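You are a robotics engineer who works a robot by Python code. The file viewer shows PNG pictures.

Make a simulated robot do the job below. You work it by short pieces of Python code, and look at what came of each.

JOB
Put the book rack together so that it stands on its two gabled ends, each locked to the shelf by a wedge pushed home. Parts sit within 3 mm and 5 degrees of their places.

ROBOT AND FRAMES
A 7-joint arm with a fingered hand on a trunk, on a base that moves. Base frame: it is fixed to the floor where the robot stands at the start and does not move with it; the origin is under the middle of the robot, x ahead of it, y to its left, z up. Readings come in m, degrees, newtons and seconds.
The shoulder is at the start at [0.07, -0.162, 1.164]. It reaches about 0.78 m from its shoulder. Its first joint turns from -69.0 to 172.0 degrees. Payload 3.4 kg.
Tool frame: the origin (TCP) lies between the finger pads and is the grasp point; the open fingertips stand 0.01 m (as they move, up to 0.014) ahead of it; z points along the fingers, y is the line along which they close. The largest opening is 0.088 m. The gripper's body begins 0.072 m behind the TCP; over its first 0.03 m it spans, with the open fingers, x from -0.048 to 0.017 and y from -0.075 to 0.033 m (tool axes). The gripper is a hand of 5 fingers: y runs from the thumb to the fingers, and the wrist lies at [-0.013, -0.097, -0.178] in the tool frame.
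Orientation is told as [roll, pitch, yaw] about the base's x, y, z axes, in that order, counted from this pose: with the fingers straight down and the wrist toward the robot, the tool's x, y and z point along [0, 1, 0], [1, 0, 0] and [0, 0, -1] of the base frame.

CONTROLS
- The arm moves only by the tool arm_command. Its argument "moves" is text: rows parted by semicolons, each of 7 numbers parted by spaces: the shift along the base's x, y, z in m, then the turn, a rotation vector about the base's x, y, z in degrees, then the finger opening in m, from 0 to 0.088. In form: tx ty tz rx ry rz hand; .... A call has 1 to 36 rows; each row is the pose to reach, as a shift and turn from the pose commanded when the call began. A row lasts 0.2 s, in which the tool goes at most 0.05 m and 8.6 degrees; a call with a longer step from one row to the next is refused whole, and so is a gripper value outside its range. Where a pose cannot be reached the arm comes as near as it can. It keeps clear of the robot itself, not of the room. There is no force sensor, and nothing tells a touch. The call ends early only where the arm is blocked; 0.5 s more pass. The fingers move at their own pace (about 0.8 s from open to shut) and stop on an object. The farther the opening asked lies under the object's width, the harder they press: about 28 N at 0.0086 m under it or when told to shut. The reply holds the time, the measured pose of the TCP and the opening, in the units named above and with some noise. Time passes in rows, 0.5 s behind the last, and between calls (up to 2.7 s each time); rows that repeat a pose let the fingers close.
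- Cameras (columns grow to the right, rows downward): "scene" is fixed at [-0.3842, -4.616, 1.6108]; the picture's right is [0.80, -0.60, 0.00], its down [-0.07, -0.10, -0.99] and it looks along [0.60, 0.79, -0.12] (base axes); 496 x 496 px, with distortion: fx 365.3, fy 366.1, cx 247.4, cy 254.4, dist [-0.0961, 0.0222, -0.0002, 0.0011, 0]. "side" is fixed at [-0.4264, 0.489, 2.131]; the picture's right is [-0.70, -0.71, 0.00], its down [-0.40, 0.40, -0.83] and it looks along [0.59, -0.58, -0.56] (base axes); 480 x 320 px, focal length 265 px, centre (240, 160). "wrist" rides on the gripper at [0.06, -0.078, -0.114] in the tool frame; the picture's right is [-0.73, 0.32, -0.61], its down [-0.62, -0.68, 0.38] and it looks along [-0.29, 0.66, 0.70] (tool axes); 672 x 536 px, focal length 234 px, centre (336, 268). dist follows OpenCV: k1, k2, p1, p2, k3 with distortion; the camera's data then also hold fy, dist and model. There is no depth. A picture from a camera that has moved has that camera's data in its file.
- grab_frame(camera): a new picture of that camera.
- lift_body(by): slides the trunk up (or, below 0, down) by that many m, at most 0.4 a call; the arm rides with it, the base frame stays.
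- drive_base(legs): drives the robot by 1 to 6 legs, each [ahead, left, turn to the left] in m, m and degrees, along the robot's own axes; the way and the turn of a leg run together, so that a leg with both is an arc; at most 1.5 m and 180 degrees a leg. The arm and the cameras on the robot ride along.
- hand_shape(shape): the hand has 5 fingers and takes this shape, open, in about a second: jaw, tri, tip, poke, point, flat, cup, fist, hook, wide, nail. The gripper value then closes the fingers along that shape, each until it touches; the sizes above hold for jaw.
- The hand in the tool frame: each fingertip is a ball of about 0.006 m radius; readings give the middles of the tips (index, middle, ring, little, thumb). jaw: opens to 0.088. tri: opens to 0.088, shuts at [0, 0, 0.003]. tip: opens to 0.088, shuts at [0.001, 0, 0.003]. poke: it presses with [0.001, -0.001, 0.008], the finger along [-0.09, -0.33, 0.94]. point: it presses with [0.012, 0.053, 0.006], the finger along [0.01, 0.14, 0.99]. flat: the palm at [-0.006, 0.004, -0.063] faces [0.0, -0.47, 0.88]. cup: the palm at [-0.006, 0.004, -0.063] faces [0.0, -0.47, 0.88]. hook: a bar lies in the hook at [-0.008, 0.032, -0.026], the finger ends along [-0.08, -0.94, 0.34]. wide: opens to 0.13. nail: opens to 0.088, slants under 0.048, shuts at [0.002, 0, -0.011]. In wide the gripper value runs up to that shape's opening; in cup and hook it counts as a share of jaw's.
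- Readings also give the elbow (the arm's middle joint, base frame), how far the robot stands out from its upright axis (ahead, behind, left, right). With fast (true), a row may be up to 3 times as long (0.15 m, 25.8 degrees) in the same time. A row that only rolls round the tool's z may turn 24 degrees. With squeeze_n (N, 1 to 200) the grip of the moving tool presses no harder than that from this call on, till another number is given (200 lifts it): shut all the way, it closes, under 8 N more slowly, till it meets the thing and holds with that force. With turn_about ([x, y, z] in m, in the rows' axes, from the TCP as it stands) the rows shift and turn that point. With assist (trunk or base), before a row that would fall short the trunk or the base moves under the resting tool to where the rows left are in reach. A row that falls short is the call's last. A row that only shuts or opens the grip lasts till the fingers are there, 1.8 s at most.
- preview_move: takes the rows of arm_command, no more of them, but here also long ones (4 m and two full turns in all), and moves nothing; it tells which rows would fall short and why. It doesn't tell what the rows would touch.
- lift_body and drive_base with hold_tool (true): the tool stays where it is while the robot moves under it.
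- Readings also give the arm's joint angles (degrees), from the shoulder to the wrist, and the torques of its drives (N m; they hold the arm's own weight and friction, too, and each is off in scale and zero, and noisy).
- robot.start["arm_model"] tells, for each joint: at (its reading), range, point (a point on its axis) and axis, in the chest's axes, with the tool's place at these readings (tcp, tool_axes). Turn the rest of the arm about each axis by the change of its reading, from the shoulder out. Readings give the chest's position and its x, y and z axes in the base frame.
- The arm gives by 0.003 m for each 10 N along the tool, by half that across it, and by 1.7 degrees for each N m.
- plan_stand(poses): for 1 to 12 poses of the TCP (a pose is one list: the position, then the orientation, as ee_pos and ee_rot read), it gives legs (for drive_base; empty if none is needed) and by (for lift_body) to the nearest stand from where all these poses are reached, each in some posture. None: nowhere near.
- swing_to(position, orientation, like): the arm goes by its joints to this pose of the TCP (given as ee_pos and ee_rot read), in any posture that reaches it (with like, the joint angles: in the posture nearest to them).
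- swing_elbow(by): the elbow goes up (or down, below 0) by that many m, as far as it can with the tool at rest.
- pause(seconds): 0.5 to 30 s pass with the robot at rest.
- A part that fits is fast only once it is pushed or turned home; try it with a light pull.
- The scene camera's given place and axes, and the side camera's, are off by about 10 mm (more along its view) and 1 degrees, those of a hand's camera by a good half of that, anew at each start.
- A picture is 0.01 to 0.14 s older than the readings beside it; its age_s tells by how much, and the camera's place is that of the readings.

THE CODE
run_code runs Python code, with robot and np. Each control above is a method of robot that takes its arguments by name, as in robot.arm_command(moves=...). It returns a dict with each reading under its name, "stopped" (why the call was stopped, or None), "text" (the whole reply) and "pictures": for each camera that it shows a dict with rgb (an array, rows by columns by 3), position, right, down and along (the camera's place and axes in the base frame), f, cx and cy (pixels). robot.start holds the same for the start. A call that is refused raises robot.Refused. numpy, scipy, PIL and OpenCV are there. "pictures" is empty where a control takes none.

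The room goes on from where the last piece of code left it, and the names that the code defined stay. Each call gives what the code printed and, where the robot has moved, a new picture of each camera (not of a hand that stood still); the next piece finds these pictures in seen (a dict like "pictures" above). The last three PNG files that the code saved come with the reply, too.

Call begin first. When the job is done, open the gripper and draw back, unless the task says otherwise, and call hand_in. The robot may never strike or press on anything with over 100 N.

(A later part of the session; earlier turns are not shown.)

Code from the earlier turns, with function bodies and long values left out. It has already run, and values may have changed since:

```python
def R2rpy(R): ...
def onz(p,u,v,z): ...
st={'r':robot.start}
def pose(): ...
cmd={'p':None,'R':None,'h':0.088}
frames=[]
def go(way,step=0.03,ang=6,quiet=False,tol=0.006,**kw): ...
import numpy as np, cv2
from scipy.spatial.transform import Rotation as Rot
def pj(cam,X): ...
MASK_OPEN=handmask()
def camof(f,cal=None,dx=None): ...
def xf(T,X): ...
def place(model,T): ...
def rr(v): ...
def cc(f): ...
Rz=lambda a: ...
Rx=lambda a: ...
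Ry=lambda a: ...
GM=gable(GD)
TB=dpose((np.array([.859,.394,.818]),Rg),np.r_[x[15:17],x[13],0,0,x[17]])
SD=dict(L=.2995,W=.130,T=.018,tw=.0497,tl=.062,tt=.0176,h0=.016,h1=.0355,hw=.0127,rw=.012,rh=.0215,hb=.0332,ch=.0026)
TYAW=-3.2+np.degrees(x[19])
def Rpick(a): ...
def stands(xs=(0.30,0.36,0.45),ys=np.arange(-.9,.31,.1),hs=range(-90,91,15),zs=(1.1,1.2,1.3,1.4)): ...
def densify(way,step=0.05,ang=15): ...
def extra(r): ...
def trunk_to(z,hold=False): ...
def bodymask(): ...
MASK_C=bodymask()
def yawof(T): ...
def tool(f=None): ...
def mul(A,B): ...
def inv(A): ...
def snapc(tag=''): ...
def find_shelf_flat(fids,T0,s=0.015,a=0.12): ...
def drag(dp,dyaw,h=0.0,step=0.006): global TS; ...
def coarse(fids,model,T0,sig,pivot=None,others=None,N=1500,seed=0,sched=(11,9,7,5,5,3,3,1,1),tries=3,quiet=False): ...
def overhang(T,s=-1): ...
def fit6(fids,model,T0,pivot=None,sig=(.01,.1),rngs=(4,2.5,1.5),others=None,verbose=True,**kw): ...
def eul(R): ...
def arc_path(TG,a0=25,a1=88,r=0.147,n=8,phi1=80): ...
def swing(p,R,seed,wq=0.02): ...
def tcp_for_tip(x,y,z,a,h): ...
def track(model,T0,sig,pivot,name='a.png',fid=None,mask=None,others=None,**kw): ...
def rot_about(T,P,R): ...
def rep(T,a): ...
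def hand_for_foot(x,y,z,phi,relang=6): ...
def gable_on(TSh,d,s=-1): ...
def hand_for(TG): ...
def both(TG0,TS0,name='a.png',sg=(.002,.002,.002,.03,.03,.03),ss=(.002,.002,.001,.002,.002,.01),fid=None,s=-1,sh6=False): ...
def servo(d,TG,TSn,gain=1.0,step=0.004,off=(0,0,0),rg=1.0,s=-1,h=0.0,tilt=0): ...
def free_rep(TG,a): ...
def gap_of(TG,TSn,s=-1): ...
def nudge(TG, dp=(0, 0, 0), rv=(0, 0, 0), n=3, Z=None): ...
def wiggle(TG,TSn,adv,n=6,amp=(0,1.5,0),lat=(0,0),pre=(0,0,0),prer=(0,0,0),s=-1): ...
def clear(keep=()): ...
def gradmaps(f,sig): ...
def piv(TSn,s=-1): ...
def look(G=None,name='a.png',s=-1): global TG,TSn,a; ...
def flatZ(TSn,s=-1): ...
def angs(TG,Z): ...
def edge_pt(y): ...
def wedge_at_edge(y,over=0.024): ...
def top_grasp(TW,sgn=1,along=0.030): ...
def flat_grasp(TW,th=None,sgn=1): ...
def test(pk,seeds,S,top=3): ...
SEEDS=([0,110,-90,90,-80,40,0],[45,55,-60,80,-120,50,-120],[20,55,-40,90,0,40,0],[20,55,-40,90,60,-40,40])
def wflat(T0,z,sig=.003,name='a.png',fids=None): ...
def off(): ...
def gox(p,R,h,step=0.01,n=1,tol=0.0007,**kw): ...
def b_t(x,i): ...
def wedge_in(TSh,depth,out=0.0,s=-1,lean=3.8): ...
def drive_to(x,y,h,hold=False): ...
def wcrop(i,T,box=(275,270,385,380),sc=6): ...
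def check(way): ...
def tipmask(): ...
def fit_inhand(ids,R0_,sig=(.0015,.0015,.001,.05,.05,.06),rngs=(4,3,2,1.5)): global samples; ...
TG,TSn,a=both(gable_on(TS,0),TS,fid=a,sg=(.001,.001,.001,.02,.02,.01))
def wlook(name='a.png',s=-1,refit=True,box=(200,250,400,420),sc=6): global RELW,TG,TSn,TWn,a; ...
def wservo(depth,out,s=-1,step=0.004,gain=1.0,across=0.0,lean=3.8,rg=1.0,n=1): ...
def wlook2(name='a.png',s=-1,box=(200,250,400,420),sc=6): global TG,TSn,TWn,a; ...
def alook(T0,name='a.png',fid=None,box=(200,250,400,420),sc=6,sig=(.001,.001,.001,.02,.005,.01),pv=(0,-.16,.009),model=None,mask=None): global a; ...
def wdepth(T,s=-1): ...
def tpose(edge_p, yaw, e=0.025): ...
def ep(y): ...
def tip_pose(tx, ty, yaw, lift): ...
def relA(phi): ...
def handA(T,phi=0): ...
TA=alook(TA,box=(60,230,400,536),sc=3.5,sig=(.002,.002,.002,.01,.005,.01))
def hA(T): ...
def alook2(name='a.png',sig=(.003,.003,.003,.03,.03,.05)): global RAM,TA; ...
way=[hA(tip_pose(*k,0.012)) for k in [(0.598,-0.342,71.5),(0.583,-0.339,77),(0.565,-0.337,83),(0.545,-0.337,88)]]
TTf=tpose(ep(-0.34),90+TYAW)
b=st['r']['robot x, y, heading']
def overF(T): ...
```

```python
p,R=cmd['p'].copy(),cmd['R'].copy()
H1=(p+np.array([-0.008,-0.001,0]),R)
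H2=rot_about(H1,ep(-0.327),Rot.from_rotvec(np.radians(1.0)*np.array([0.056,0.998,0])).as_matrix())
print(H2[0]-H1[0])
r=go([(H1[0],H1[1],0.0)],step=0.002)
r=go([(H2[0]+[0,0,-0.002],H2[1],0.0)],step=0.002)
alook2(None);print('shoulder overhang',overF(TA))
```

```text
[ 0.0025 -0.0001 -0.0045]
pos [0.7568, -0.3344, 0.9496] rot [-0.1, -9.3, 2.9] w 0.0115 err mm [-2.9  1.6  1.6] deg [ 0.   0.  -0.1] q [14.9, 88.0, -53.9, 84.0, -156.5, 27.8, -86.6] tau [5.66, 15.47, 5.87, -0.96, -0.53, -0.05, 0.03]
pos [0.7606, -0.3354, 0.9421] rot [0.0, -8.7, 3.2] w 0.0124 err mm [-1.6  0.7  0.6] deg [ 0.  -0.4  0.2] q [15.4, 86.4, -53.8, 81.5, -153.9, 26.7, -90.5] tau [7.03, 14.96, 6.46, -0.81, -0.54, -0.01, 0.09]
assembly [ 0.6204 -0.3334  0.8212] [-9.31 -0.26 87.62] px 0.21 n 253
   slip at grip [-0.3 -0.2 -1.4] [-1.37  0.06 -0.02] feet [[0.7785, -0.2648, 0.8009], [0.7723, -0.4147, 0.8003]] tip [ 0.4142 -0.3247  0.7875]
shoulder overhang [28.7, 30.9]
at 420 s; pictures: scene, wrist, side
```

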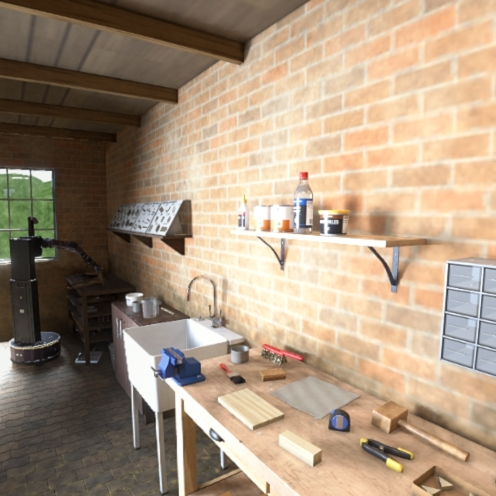

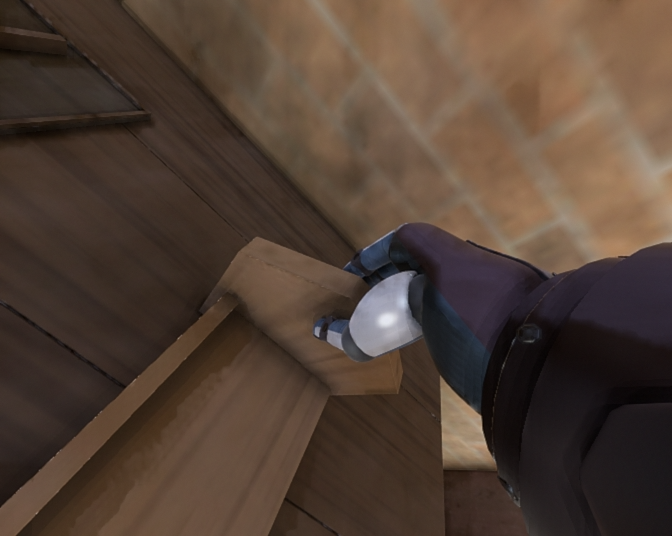

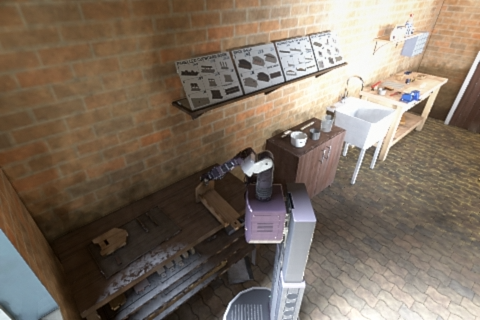

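```python
p,R=cmd['p'].copy(),cmd['R'].copy()
r=go([(p+[0,0,-0.001],R,0.0),(p+[0,0,-0.001],R,0.025,3),(p+[0,0,-0.001],R,0.05,2)])
r=go([(p-R[:,2]*0.07,R,0.05),(p-R[:,2]*0.07+[0.0,0,0.06],R,0.05,2)],step=0.02)
TA=alook(TA,box=(0,200,440,536),sc=2.7,sig=(.003,.003,.002,.01,.005,.02));print(overF(TA))
FD=np.array([-0.09,-0.33,0.94]);FD/=np.linalg.norm(FD);PT=np.array([0.001,-0.001,0.008])
def poke_pose(T,s,depth,lean=20,side=0,spin=0,outw=0.012):
    # press point on the wedge top; +x of the tool toward the gable, finger leaned outward by lean and sideways by side
    inward=T[1]@np.array([0,-s*1.,0]);up=T[1][:,2];ac=np.cross(-up,inward)
    fx=np.array([1.,0,0]);fx=fx-FD*(fx@FD);fx/=np.linalg.norm(fx);Ft=np.stack([fx,np.cross(FD,fx),FD],1)
    W=np.stack([inward,ac,-up],1)@Ry(lean)@Rx(side)@Rz(spin)
    R=W@Ft.T;P_=xf(T,np.array([0,s*(SD['L']/2+.018+outw),.0178+.075-depth]))
    return (P_-R@PT,R)
for sd_ in(0,-15):
    Hk=poke_pose(TA,-1,0.052,lean=20,side=sd_);print(Hk[0],R2rpy(Hk[1]),Hk[1]@FD)
    S=stands(xs=(0.31,0.38,0.46),ys=np.arange(-.9,.21,.1),hs=range(-15,91,15),zs=(1.2,1.3,1.4));S=S[np.hypot(S[:,0]-.414,S[:,1]+.502)>0.31]
    test(densify([(Hk[0]+[0.02,0,.15],Hk[1]),(Hk[0]+[0,0,-.01],Hk[1])]),list(SEEDS),S,2)
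```

```text
pos [0.7591, -0.3346, 0.9404] rot [0.0, -8.7, 3.3] w 0.0484 err mm [-3.1  1.5 -0.1] deg [ 0.  -0.4  0.3] q [15.3, 86.3, -53.9, 81.4, -153.9, 26.5, -90.5] tau [4.55, 12.77, 4.21, -0.63, -0.21, -0.03, 0.03]
pos [0.7504, -0.3356, 1.0722] rot [0.0, -8.7, 3.3] w 0.0485 err mm [-1.7  1.1  1.4] deg [ 0.  -0.4  0.3] q [14.6, 106.3, -47.7, 96.9, -133.2, 29.8, -99.7] tau [3.35, 11.98, 4.41, -1.69, -0.18, -0.2, -0.01]
assembly [ 0.6209 -0.3339  0.8194] [-9.37  0.31 87.55] px 0.15 n 444
[28.2, 30.3]
[ 0.7945 -0.3426  0.8962] [ 16.6526 -18.2758  82.1035] [-0.1845  0.0025 -0.9828]
[ 0.17 -0.7  90.    1.2 ] margin 23 elbow z 1.14 [ 16. 100. -51.  47.   5.  57. 108.] [ 18.  82. -64.  38.  16.  54.  90.]
[ 0.17 -0.7  75.    1.2 ] margin 19 elbow z 1.10 [ 60.  74. -49.  47. -54.  62. 133.] [ 44.  66. -57.  37. -29.  51. 108.]
[  0.16  -0.9  -15.     1.2 ] margin -99 elbow z 1.06 [  57.  -20.  -48.   32.  -79.   34. -162.] [  57.  -20.  -48.   32.  -79.   34. -162.]
[  0.16  -0.9  -15.     1.3 ] margin -99 elbow z 1.15 [  52.  -23.  -53.   24.  -83.   27. -172.] [  52.  -23.  -53.   24.  -83.   27. -172.]
[ 0.17 -0.7  90.    1.2 ] margin 22 elbow z 1.13 [ -7. 105. -46.  47.  25.  59.  99.] [  5.  81. -44.  38.   7.  53.  93.]
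[ 0.17 -0.7  60.    1.2 ] margin -3 elbow z 1.10 [  90.   52. -100.   34.  -27.   58.  124.] [ 67.  38. -87.  12. -18.  60. 103.]
[ 0.17 -0.7  75.    1.2 ] margin 18 elbow z 1.08 [ 56.  74. -42.  47. 123. -63. -46.] [ 34.  61. -27.  37. 126. -56. -64.]
[ 0.17 -0.7  60.    1.2 ] margin -3 elbow z 1.10 [ 77.  50. -60.  34. 120. -65. -48.] [ 63.  37. -48.  12. 123. -62. -73.]
[ 0.7943 -0.3446  0.8955] [ 18.7028 -32.9016  78.4288] [-0.1671  0.261  -0.9508]
[ 0.17 -0.7  75.    1.2 ] margin 24 elbow z 1.07 [ 27.  77. -21.  56. -36.  50. 121.] [ 24.  61. -26.  39. -26.  52.  96.]
[ 0.17 -0.7  60.    1.2 ] margin 8 elbow z 1.07 [ 60.  55. -41.  48. -54.  54. 126.] [ 52.  42. -46.  23. -35.  56.  95.]
[ 0.17 -0.7  90.    1.2 ] margin 20 elbow z 1.12 [   6.  104.  -64.   55. -130.  -59. -101.] [  11.   80.  -68.   38. -134.  -61. -110.]
[ 0.07  0.2  15.    1.4 ] margin -99 elbow z 1.25 [  34.   51.   -7.   30.  -40.   73. -167.] [  34.   51.   -7.   30.  -40.   73. -167.]
[ 0.17 -0.7  75.    1.2 ] margin 24 elbow z 1.07 [ 32.  79. -31.  56. -29.  48. 118.] [ 26.  63. -33.  39. -19.  51.  93.]
[ 0.17 -0.7  90.    1.2 ] margin 22 elbow z 1.06 [-34.  69.  55.  55. -50.  59. 124.] [-12.  61.  22.  38. -35.  58.  97.]
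[ 0.17 -0.7  75.    1.2 ] margin 23 elbow z 1.04 [ 22.  70.  -3.  56. 126. -55. -52.] [ 21.  53.   3.  39. 123. -58. -75.]
[ 0.17 -0.7  90.    1.2 ] margin 20 elbow z 1.12 [ 16. 103. -68.  55.  43.  57.  81.] [ 16.  80. -76.  38.  50.  61.  69.]
at 425 s; pictures: scene, wrist, side, a.png
```

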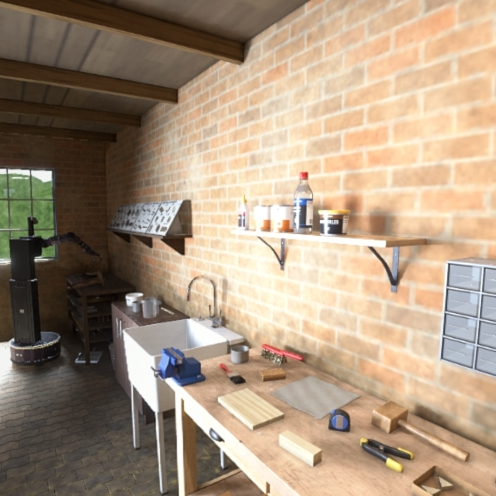

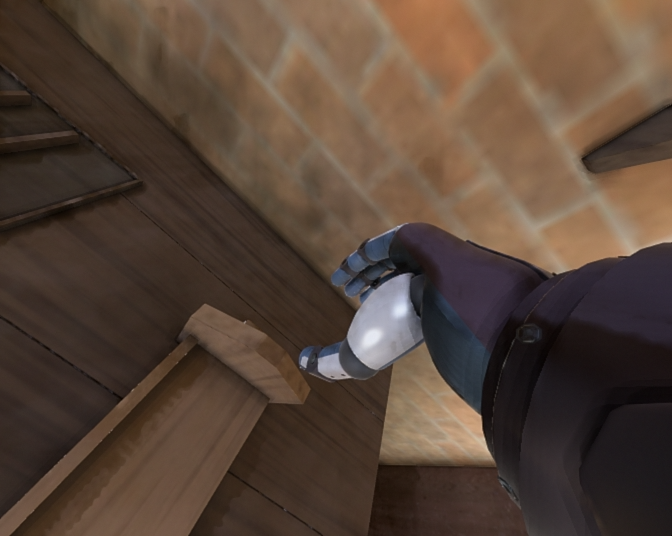

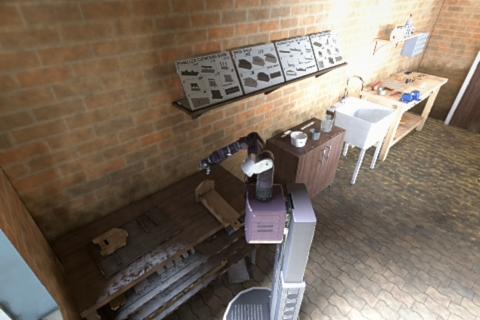

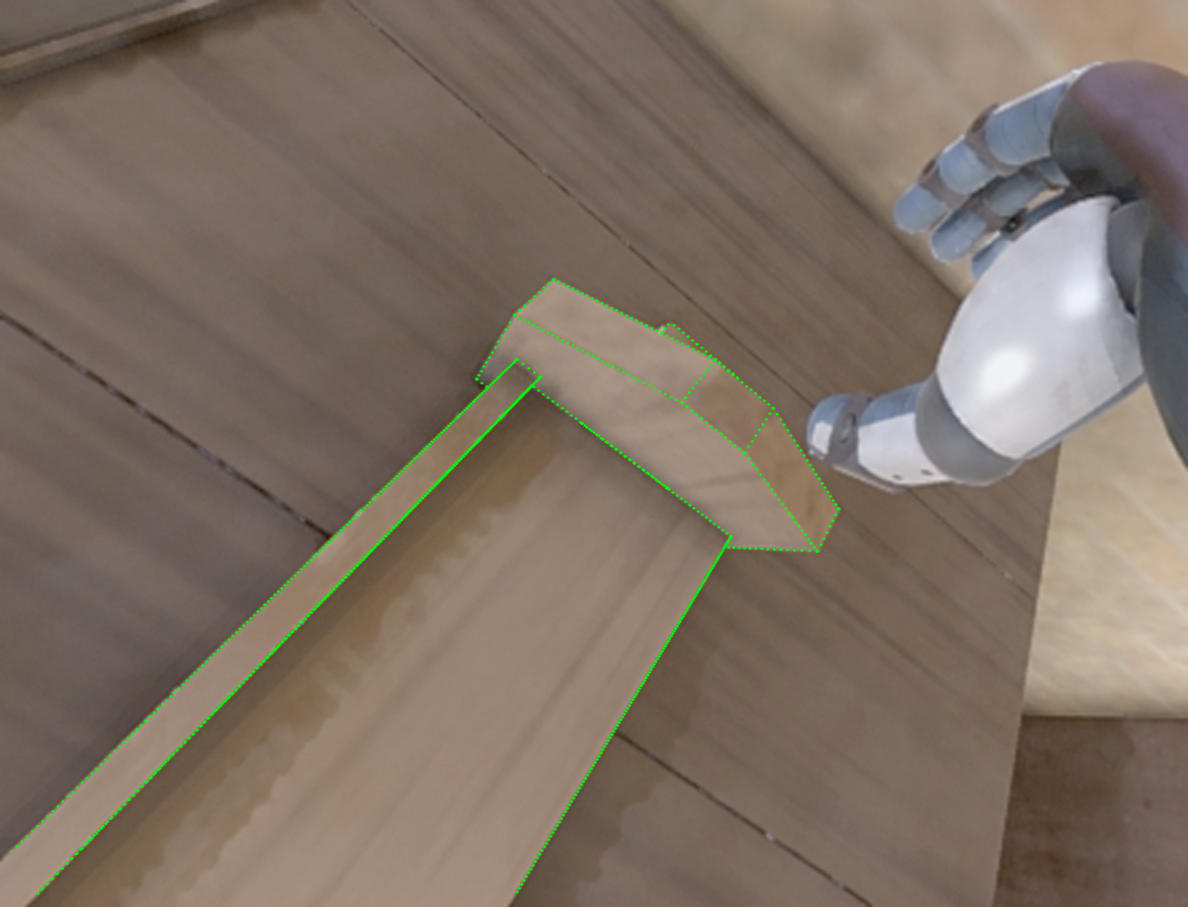

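```python
import linecache
TT=(TA[0].copy(),TA[1].copy())
ks=sorted([k for k in linecache.cache if k.startswith('code')],key=lambda k:int(k[4:]))
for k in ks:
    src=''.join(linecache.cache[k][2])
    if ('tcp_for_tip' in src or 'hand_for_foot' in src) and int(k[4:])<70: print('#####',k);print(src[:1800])
```

```text
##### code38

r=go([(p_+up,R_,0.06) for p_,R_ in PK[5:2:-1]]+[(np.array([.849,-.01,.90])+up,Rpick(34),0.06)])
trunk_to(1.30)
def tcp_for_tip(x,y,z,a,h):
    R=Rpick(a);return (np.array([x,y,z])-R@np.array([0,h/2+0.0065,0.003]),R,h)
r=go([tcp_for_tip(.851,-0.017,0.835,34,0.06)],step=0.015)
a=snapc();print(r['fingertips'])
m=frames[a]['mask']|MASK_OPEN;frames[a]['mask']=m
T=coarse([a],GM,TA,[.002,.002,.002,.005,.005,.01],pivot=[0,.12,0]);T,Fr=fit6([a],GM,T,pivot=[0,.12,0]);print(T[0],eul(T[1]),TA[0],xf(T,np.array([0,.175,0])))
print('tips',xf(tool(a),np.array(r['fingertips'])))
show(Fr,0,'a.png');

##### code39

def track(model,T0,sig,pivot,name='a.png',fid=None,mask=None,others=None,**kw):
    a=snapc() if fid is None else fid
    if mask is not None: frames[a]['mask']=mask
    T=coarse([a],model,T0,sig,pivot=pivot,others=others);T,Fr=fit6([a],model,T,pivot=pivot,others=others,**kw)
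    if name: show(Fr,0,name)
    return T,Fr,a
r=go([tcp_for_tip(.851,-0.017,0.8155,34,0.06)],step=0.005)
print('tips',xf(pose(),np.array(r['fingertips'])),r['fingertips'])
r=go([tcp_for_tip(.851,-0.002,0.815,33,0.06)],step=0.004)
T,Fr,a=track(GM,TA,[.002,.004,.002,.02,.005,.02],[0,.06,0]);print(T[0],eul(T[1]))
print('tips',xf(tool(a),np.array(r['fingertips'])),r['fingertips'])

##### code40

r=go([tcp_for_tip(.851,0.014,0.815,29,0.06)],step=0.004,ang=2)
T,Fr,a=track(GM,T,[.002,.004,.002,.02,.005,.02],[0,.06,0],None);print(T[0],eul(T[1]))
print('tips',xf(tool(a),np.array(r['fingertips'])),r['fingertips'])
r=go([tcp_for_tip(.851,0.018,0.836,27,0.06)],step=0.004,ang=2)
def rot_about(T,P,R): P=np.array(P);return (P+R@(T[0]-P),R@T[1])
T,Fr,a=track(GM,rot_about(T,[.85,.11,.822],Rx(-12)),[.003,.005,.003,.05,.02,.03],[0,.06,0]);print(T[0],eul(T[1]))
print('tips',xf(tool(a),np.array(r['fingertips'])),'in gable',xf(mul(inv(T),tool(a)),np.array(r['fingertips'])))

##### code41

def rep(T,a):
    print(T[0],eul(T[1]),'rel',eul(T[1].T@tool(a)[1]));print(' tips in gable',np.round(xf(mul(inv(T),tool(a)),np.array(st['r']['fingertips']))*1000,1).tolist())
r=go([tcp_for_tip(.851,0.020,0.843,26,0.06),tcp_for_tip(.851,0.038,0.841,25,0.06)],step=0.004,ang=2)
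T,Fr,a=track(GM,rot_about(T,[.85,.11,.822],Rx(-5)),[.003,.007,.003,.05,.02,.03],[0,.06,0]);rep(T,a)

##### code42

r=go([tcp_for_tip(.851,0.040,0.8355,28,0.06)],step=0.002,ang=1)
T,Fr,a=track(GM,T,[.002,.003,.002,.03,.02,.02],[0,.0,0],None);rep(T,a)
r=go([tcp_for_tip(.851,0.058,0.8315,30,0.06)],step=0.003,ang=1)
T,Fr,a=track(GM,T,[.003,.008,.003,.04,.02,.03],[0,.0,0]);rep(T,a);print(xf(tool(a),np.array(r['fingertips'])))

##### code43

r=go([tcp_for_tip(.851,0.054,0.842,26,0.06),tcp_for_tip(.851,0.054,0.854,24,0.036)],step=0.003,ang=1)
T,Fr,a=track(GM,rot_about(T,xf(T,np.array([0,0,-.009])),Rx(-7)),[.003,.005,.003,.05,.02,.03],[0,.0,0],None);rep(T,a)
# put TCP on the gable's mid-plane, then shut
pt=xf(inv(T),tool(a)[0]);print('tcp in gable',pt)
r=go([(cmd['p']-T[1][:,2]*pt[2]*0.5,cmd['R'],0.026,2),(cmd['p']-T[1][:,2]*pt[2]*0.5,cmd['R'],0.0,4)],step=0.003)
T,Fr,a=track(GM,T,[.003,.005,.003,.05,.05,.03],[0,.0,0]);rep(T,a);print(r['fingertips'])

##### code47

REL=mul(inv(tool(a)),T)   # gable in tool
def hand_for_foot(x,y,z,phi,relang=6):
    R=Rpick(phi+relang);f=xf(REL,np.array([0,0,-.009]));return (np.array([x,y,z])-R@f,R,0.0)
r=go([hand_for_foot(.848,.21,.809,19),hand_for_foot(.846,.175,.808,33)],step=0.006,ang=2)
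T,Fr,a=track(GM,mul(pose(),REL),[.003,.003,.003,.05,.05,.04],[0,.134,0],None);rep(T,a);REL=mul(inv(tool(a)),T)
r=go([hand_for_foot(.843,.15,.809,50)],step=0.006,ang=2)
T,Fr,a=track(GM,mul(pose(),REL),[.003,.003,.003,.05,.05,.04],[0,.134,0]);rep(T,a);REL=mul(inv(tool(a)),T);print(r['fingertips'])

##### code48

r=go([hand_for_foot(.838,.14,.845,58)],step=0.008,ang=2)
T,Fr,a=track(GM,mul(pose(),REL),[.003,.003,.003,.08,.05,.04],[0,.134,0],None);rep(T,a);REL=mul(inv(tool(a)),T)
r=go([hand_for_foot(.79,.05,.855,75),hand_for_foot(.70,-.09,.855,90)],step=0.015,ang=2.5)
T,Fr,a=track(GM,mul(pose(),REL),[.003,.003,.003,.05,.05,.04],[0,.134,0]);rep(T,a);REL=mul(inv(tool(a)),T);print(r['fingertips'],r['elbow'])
at 425 s; pictures: none, as the robot has not moved
```

```python
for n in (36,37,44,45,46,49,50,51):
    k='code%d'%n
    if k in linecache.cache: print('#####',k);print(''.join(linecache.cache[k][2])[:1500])
print(TB[0],eul(TB[1]))
```

```text
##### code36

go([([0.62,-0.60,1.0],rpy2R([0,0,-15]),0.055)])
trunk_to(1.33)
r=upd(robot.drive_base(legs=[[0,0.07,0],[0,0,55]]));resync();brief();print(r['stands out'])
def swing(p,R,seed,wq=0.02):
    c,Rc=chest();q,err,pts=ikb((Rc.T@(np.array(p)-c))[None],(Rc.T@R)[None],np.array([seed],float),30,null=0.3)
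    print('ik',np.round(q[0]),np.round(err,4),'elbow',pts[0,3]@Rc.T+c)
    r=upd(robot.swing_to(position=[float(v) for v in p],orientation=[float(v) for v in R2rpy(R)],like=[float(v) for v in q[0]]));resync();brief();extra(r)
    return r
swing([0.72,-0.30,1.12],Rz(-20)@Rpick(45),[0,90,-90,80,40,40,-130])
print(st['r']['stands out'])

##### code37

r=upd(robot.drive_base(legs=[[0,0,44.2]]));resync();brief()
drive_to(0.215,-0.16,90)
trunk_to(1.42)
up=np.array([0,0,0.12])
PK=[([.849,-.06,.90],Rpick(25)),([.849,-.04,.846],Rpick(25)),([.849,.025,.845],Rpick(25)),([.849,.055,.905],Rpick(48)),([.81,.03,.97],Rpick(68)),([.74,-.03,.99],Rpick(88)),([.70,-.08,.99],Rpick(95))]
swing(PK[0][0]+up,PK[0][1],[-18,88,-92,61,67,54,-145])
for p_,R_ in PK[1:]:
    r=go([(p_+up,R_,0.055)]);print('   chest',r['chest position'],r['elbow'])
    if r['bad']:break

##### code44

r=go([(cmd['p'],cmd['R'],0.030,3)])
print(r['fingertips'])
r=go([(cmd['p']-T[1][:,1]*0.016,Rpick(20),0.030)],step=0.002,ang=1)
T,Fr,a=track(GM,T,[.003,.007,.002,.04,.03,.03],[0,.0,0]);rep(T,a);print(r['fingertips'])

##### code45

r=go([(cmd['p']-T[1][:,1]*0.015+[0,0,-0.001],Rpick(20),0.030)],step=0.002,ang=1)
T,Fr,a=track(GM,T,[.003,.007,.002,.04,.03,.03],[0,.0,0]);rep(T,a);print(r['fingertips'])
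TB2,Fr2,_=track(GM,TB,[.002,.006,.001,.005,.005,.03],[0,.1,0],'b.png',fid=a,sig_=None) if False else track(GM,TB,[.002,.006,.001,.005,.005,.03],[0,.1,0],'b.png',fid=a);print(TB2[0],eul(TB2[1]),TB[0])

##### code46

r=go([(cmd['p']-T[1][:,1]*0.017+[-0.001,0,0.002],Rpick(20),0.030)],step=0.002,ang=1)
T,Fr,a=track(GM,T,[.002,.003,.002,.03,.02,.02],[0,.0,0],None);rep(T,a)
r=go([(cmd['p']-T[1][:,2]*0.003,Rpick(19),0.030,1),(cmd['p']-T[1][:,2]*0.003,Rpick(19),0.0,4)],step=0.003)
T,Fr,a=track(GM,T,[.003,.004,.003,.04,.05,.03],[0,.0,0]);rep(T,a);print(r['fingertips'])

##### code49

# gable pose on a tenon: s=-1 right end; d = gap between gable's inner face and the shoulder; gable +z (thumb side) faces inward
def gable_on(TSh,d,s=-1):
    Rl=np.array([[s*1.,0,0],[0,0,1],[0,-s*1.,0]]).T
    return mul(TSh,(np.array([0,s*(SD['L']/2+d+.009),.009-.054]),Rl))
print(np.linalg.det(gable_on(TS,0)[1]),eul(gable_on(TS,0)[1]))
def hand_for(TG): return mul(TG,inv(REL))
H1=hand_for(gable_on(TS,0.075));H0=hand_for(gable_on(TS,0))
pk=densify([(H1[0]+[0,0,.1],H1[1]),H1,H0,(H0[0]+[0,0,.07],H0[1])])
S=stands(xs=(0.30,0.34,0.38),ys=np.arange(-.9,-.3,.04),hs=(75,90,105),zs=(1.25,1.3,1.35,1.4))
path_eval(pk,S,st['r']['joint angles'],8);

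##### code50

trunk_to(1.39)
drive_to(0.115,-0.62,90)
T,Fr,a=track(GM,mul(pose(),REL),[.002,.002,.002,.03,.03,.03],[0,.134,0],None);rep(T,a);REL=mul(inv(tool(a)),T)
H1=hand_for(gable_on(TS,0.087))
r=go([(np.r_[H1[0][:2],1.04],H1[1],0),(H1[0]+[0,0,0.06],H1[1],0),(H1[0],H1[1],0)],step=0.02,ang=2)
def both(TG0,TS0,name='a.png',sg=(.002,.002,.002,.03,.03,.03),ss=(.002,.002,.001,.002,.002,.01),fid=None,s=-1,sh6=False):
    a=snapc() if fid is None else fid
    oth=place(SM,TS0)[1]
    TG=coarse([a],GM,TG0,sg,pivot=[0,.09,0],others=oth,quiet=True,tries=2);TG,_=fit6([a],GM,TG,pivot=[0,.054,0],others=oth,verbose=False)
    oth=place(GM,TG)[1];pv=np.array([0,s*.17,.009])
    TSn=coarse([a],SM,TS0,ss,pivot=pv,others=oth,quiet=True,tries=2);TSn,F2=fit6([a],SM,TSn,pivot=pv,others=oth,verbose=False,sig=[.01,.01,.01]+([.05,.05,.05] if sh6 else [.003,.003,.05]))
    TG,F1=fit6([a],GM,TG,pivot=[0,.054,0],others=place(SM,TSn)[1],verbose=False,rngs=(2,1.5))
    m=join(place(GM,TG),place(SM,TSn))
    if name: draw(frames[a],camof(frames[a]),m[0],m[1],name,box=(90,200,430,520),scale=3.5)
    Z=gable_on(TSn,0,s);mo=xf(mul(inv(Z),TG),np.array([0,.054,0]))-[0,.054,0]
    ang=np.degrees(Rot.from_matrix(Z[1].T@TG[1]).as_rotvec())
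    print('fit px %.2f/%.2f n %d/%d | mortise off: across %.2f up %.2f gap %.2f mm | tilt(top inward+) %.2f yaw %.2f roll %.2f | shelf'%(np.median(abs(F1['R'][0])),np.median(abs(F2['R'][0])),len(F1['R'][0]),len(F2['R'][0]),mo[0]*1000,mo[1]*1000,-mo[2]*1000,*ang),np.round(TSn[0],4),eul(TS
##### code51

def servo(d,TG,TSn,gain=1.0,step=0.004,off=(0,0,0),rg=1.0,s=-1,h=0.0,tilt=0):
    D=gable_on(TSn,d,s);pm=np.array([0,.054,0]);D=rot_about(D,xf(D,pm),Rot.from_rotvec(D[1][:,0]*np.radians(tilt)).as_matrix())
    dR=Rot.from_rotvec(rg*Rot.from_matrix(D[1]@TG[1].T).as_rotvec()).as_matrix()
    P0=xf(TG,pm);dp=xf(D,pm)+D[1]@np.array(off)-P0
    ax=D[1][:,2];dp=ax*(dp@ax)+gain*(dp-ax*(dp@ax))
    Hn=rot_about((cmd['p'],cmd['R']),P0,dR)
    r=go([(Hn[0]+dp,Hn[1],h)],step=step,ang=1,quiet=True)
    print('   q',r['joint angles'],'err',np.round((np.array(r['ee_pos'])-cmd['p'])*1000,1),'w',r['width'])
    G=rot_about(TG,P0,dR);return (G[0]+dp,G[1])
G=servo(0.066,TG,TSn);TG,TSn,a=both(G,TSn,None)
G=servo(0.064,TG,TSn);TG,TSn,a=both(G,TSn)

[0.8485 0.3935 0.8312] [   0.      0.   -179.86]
at 425 s; pictures: none, as the robot has not moved
```

```python
trunk_to(1.44)
b=st['r']['robot x, y, heading'];drive_to(b[0],b[1],89.5)
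b=st['r']['robot x, y, heading']
swing(np.array([b[0]+0.622,b[1]+0.10,1.10]),Rpick(30),[-18,88,-92,61,67,54,-145])
drive_to(0.225,0.064,90)
T,Fr,a=track(GM,TB,[.003,.004,.001,.003,.003,.02],[0,.1,0],mask=MASK_OPEN);print(T[0],eul(T[1]),st['r']['chest position'])
```

```text
t 426.9 pos [0.7515, -0.3356, 1.207] rot [0.1, -8.7, 3.3] w 0.0485 stopped None 
  q [15.2, 106.1, -47.8, 96.8, -132.5, 30.2, -100.7] tau [3.72, 13.0, 4.31, -1.43, -0.23, -0.2, 0.05] elbow [0.4372, -0.4716, 1.5063] base [0.0572, -0.1921, 45.1]
t 429.5 pos [0.6515, 0.1922, 1.2088] rot [0.0, -8.6, 47.8] w 0.0485 stopped None 
  q [15.2, 106.1, -47.8, 96.8, -132.5, 30.2, -100.7] tau [4.36, 12.83, 4.52, -1.22, -0.29, -0.15, 0.11] elbow [0.5207, -0.1237, 1.5045] base [0.0519, -0.1941, 89.9]
ik [ -12.  103.  -97.   76.   63.   50. -144.] [0.] elbow [ 0.5185 -0.122   1.4791]
t 434.2 pos [0.6731, -0.0951, 1.099] rot [-0.4, 60.2, -90.1] w 0.0485 stopped None 
  q [-7.5, 104.5, -100.3, 79.6, 62.0, 47.5, -145.9] tau [-0.74, 14.14, -1.12, -1.96, 0.09, 0.11, 0.07] elbow [0.522, -0.1251, 1.4869] base [0.052, -0.1941, 89.8]
t 436.9 pos [0.8457, 0.1622, 1.1003] rot [-0.4, 60.2, -90.0] w 0.0485 stopped None 
  q [-7.5, 104.5, -100.3, 79.7, 62.0, 47.5, -145.9] tau [-0.32, 14.4, -1.45, -2.05, 0.24, 0.18, 0.0] elbow [0.6998, 0.13, 1.4886] base [0.2267, 0.0606, 89.7]
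coarse [ 0.5 -1.6 -0.1] [ 0.   0.  -0.2] scores [0.97, 0.97, 0.97]
fit n [117] mad px [0.08]
  sd mm [0.3  0.64 1.35] deg [0.51 0.66 0.3 ]
[0.8489 0.3952 0.8321] [   0.35    0.22 -179.85] [0.2326, 0.061, 1.436]
at 437 s; pictures: scene, wrist, side, a.png
```

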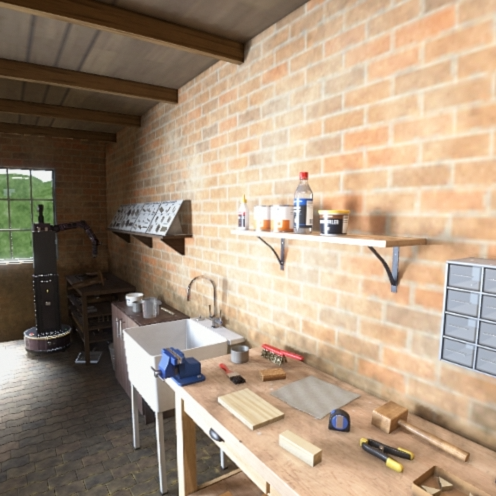

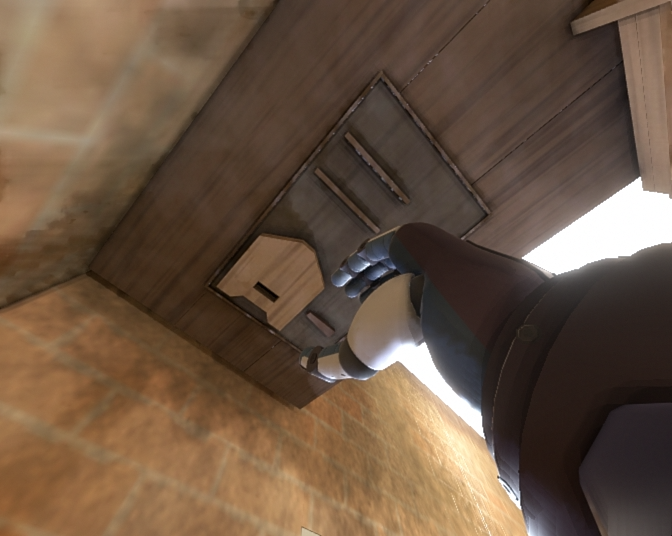

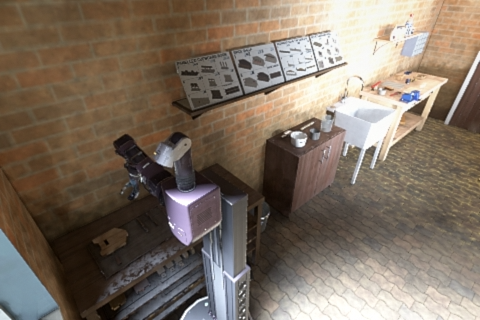

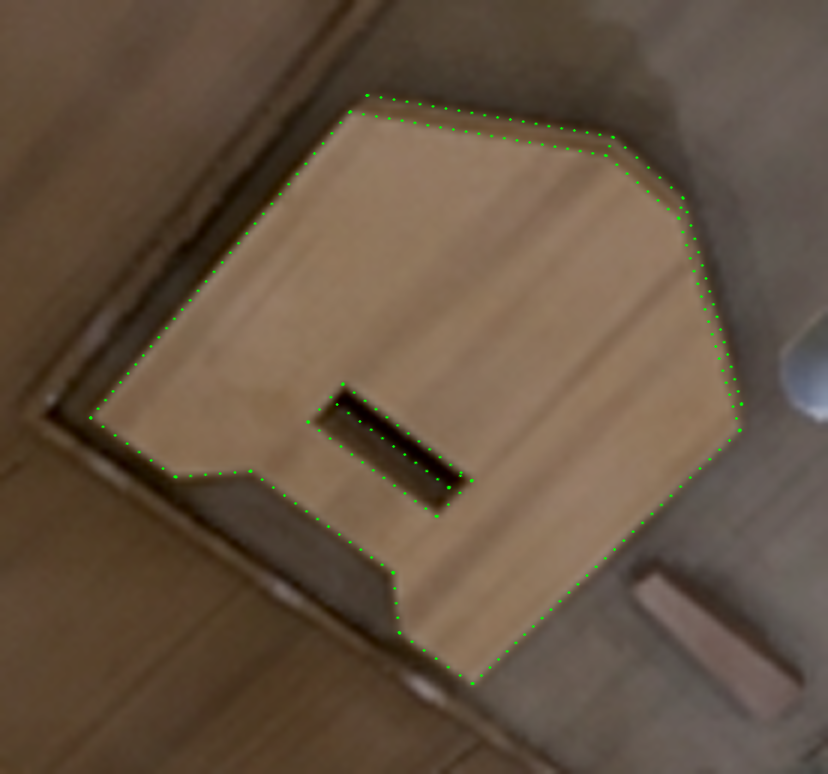

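```python
f=cc(a);Xs=place(GM,T)[0].reshape(-1,3);uv=pj(camof(frames[a]),Xs)[0]
x0,y0=int(uv[:,0].min()-15),int(uv[:,1].min()-15)
for u,v in [(60,432),(282,590),(425,690)]: print('rim',np.round(onz(f,x0+u/6,y0+v/6,0.812),4))
TB=(np.array([0.8489,0.3945,0.831]),T[1]@Rx(0));TB=(TB[0],Rz(-179.85))
trunk_to(1.31)
r=go([tcp_for_tip(.851,0.190,0.88,34,0.06),tcp_for_tip(.851,0.207,0.835,34,0.06)],step=0.015)
T,Fr,a=track(GM,TB,[.002,.002,.002,.005,.005,.01],[0,.12,0],mask=MASK_C|MASK_OPEN);print(T[0],eul(T[1]),xf(T,np.array([0,.175,0])))
print('tips',xf(tool(a),np.array(r['fingertips'])))
```

```text
rim [0.9294 0.4294 0.812 ]
rim [0.8385 0.4307 0.812 ]
rim [0.7749 0.431  0.812 ]
t 439.0 pos [0.8458, 0.162, 0.9751] rot [-0.4, 60.2, -89.9] w 0.0485 stopped None 
  q [-7.2, 104.3, -100.5, 79.6, 62.0, 47.3, -146.0] tau [-0.45, 13.4, -1.19, -2.48, 0.16, 0.15, 0.05] elbow [0.6974, 0.1293, 1.361] base [0.2267, 0.0607, 89.7]
pos [0.852, 0.2259, 0.8655] rot [0.0, 56.0, -90.2] w 0.0573 err mm [ 1.   1.  -1.4] deg [ 0.  -0.  -0.2] q [-5.9, 87.2, -82.8, 61.8, 36.4, 30.6, -122.9] tau [0.11, 14.45, 0.26, -2.05, 0.23, 0.01, -0.05]
coarse [-0.9 -1.7  0.4] [-0.  -0.1 -0.2] scores [0.92, 0.93, 0.93]
fit n [205] mad px [0.12]
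  sd mm [0.11 0.23 0.32] deg [0.12 0.14 0.1 ]
[0.8504 0.3961 0.8308] [   0.25    0.08 -179.95] [0.8505 0.2211 0.8316]
tips [[0.8563 0.2076 0.8343]
 [0.8424 0.2073 0.8331]
 [0.8294 0.2063 0.8343]
 [0.8156 0.1959 0.8419]
 [0.8524 0.2474 0.8938]]
at 441 s; pictures: scene, wrist, side, a.png
```

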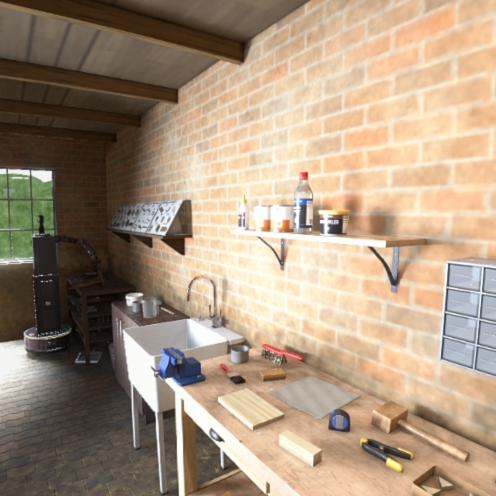

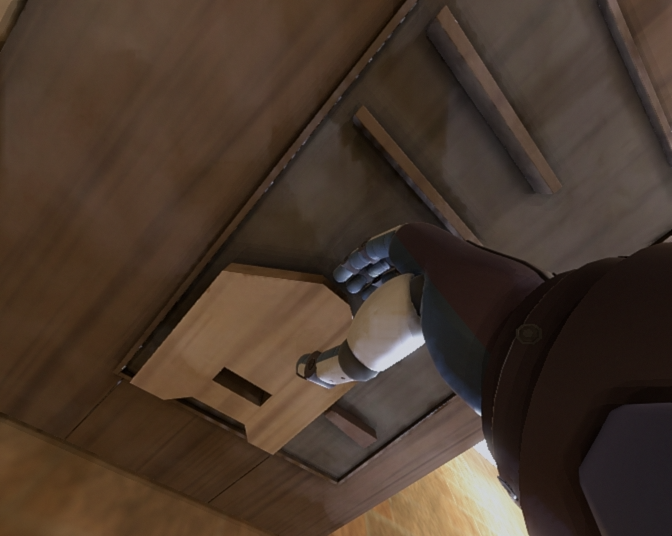

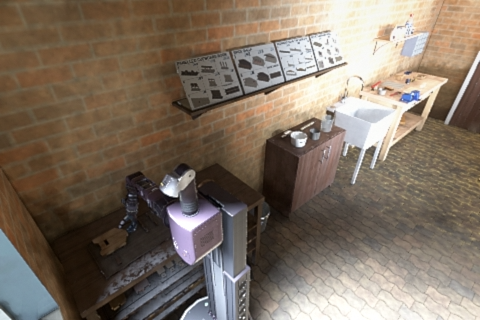

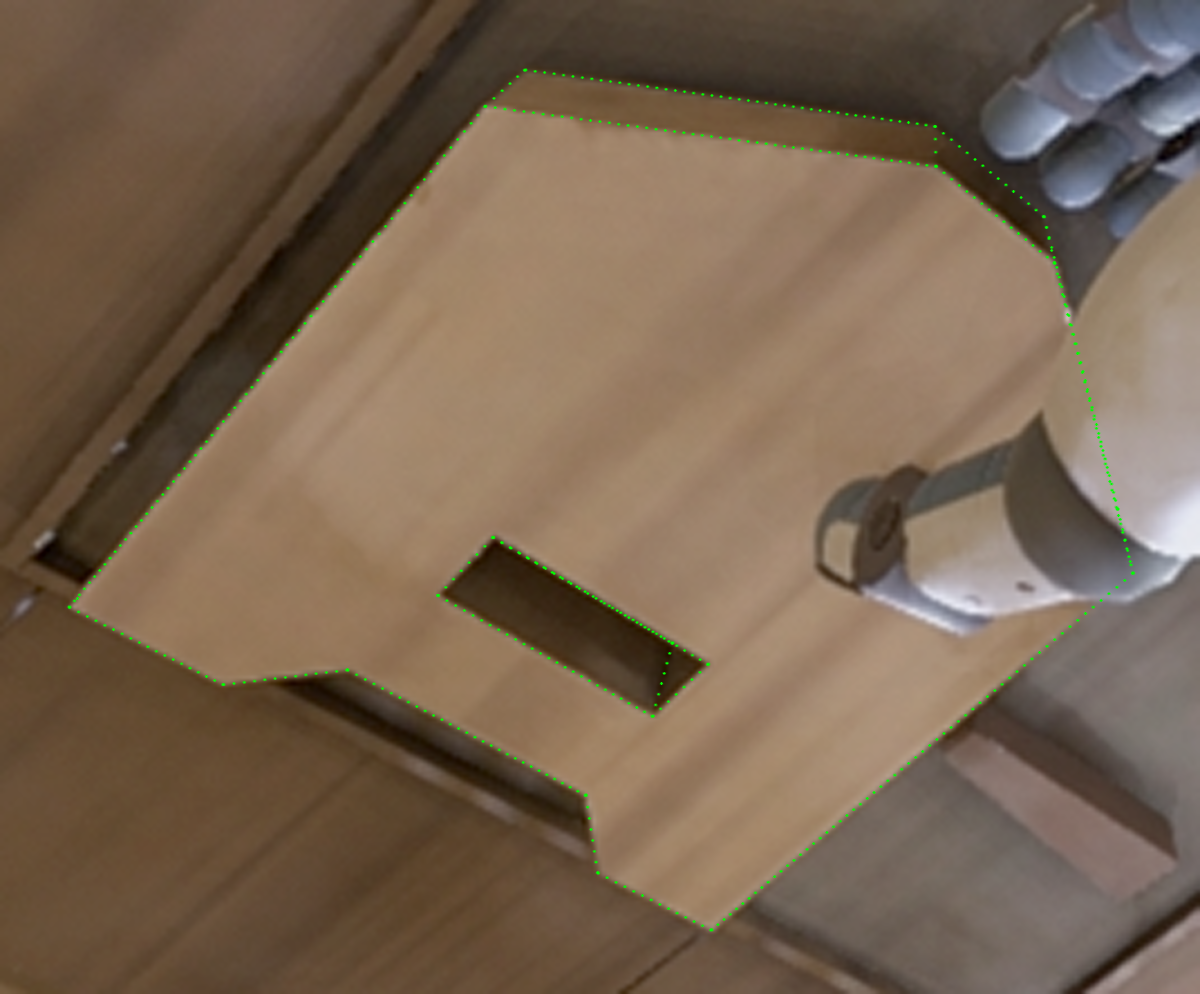

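```python
X0=0.851
r=go([tcp_for_tip(X0,0.207,0.8165,34,0.06)],step=0.005)
print('tips',xf(pose(),np.array(r['fingertips']))[:3])
r=go([tcp_for_tip(X0,0.223,0.816,33,0.06)],step=0.004)
T,Fr,a=track(GM,T,[.002,.004,.002,.02,.005,.02],[0,.06,0],None);print(T[0],eul(T[1]))
print('tips',xf(tool(a),np.array(r['fingertips']))[:3])
r=go([tcp_for_tip(X0,0.239,0.816,29,0.06)],step=0.004,ang=2)
T,Fr,a=track(GM,T,[.002,.004,.002,.02,.005,.02],[0,.06,0]);rep(T,a)
print('tips',xf(tool(a),np.array(r['fingertips']))[:3])
```

```text
pos [0.8518, 0.2239, 0.8472] rot [-0.1, 56.0, -90.1] w 0.0573 err mm [ 0.8 -1.  -1.2] deg [ 0.   0.1 -0. ] q [-5.3, 83.5, -82.5, 57.2, 34.2, 31.0, -121.3] tau [0.09, 14.36, 0.29, -2.32, 0.13, 0.06, 0.03]
tips [[0.856  0.2063 0.8163]
 [0.8421 0.2059 0.8151]
 [0.8291 0.2049 0.8163]]
pos [0.8517, 0.2396, 0.8467] rot [0.2, 57.1, -90.0] w 0.0572 err mm [ 0.7 -0.8 -1.5] deg [ 0.1 -0.1 -0.2] q [-3.4, 83.1, -81.9, 56.7, 31.7, 30.3, -119.3] tau [0.79, 13.7, 0.53, -2.73, 0.15, 0.11, 0.04]
coarse [ 0.6  1.3 -0.7] [ 0.3 -0.   0. ] scores [0.94, 0.94, 0.94]
fit n [212] mad px [0.1]
  sd mm [0.07 0.18 0.16] deg [0.1  0.12 0.09]
[0.8496 0.395  0.83  ] [   0.17    0.01 -179.86]
tips [[0.856  0.2222 0.8157]
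 [0.8421 0.2219 0.8145]
 [0.8291 0.2209 0.8157]]
pos [0.8513, 0.2524, 0.848] rot [0.1, 60.9, -90.2] w 0.0591 err mm [ 0.3 -1.7 -1.4] deg [-0.1 -0.  -0.3] q [-4.6, 81.6, -79.8, 54.9, 35.9, 32.5, -123.2] tau [0.91, 13.34, 1.08, -2.71, 0.27, 0.22, -0.02]
coarse [ 0.6 -8.3  0.6] [0.5 0.  0.7] scores [0.89, 0.89, 0.89]
fit n [204] mad px [0.09]
  sd mm [0.07 0.19 0.16] deg [0.1  0.13 0.1 ]
[0.8485 0.4036 0.8303] [   0.55    0.07 -179.31] rel [-118.5     0.07  179.06]
 tips in gable [[-6.7, 165.5, -18.0], [9.0, 165.9, -17.1], [22.0, 167.6, -16.3], [36.0, 177.7, -9.4], [-1.8, 131.7, 48.4]]
tips [[0.8573 0.2381 0.8139]
 [0.8416 0.2375 0.8148]
 [0.8285 0.2356 0.8156]]
at 446 s; pictures: scene, wrist, side, a.png
```

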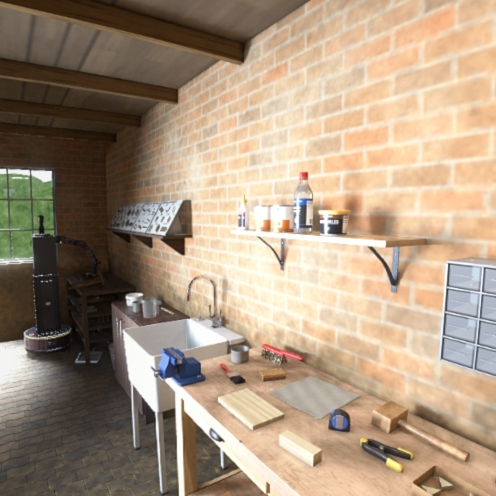

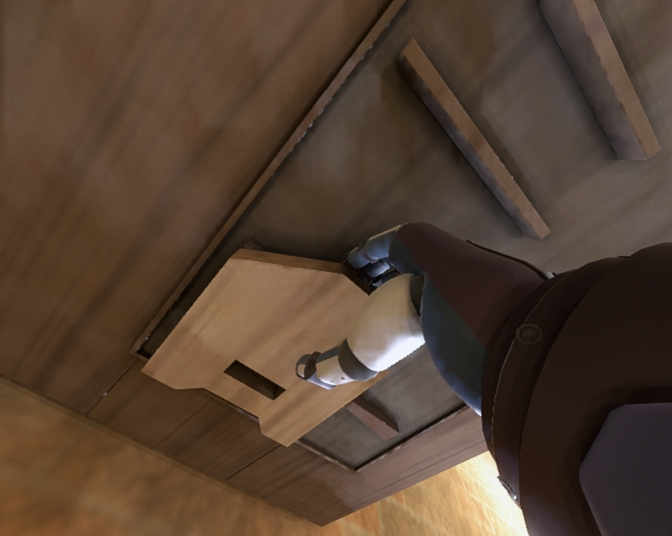

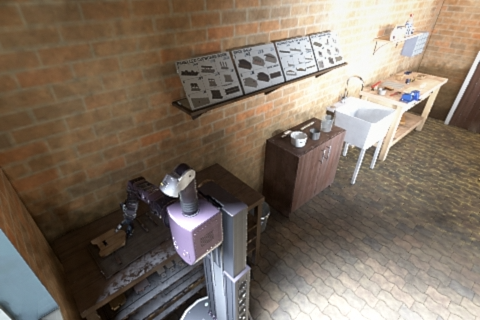

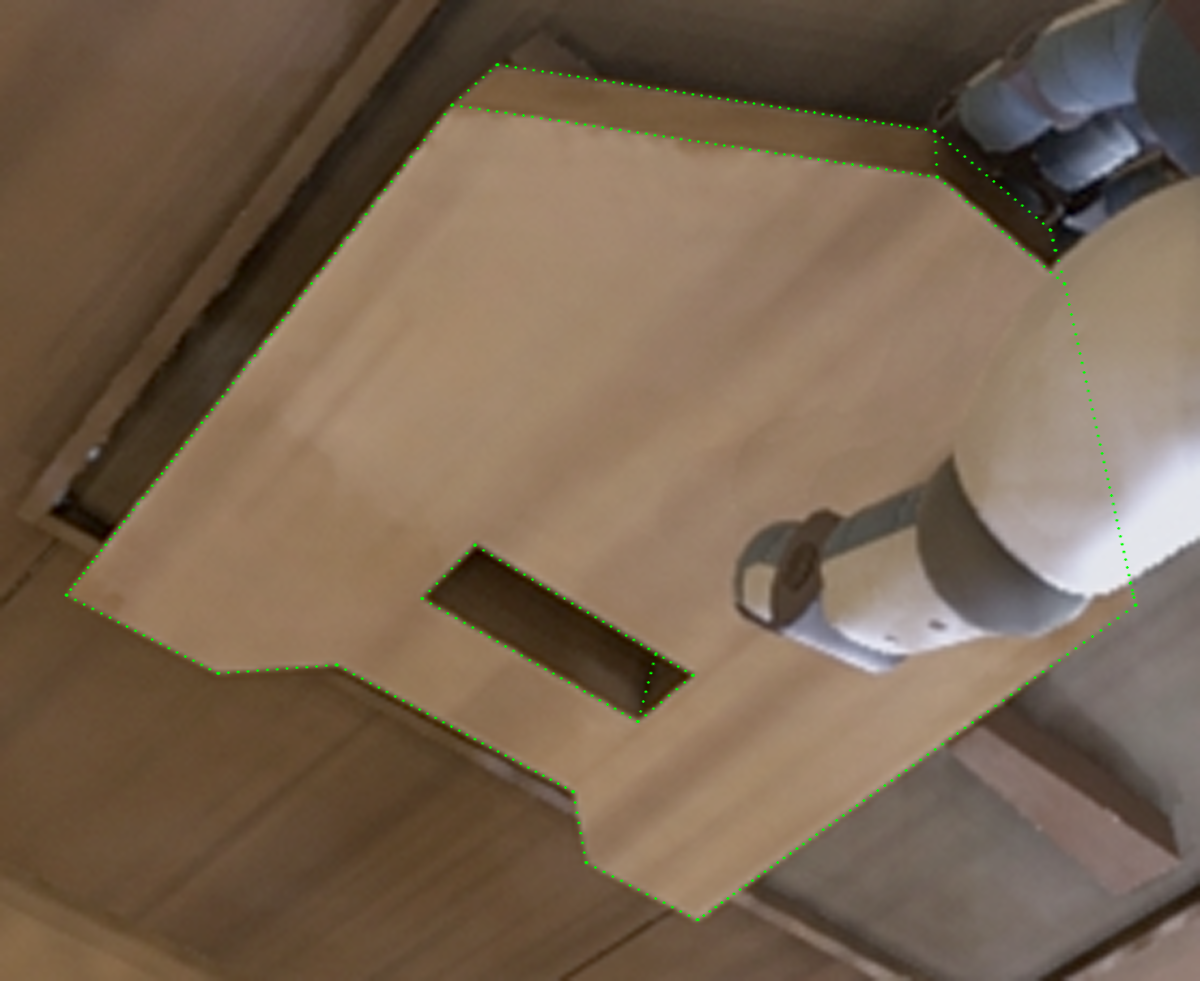

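```python
r=go([tcp_for_tip(X0,0.243,0.836,27,0.06)],step=0.004,ang=2)
T,Fr,a=track(GM,rot_about(T,[.85,.344,.822],Rx(-10)),[.003,.005,.003,.05,.02,.03],[0,.06,0],None);rep(T,a)
r=go([tcp_for_tip(X0,0.247,0.846,25,0.06)],step=0.004,ang=2)
T,Fr,a=track(GM,rot_about(T,[.85,.344,.822],Rx(-4)),[.003,.005,.003,.05,.02,.03],[0,.06,0]);rep(T,a)
print('feet lower edge',xf(T,np.array([[-.07,0,-.009],[.07,0,-.009]])))
```

```text
pos [0.852, 0.2559, 0.8684] rot [-0.1, 63.0, -90.4] w 0.0569 err mm [ 1.  -1.  -1.5] deg [ 0.   0.  -0.3] q [-7.1, 85.3, -78.5, 59.6, 42.3, 33.4, -128.2] tau [0.97, 13.86, 0.69, -2.75, 0.13, 0.16, 0.07]
coarse [-0.5 -3.2 -0.1] [ 0.7 -0.4  0.1] scores [0.89, 0.89, 0.88]
fit n [170] mad px [0.1]
  sd mm [0.09 0.4  0.24] deg [0.11 0.16 0.12]
[0.8492 0.4074 0.8183] [  11.04   -0.02 -179.32] rel [-105.87    0.22  178.95]
 tips in gable [[-6.9, 164.7, -14.5], [8.5, 165.0, -16.3], [21.6, 166.9, -16.0], [35.6, 178.1, -11.4], [-2.3, 146.1, 55.0]]
pos [0.8515, 0.2588, 0.878] rot [-0.1, 64.8, -90.5] w 0.0586 err mm [ 0.5 -0.9 -2.3] deg [-0.2  0.  -0.4] q [-8.3, 86.6, -78.2, 61.2, 46.2, 34.8, -131.3] tau [1.25, 14.18, 0.92, -2.69, 0.25, 0.28, 0.03]
coarse [ 1.5 -0.5  1. ] [0.9 0.1 0.4] scores [0.93, 0.92, 0.92]
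fit n [142] mad px [0.08]
  sd mm [0.11 0.66 0.37] deg [0.14 0.17 0.15]
[0.8479 0.408  0.8136] [  15.64    0.11 -179.18] rel [-99.56   0.46 178.93]
 tips in gable [[-6.8, 164.1, -14.1], [8.7, 164.0, -14.8], [21.3, 165.7, -14.7], [35.3, 177.4, -11.3], [-2.8, 152.9, 58.1]]
feet lower edge [[0.9179 0.4065 0.805 ]
 [0.7779 0.4045 0.8048]]
at 448 s; pictures: scene, wrist, side, a.png
```

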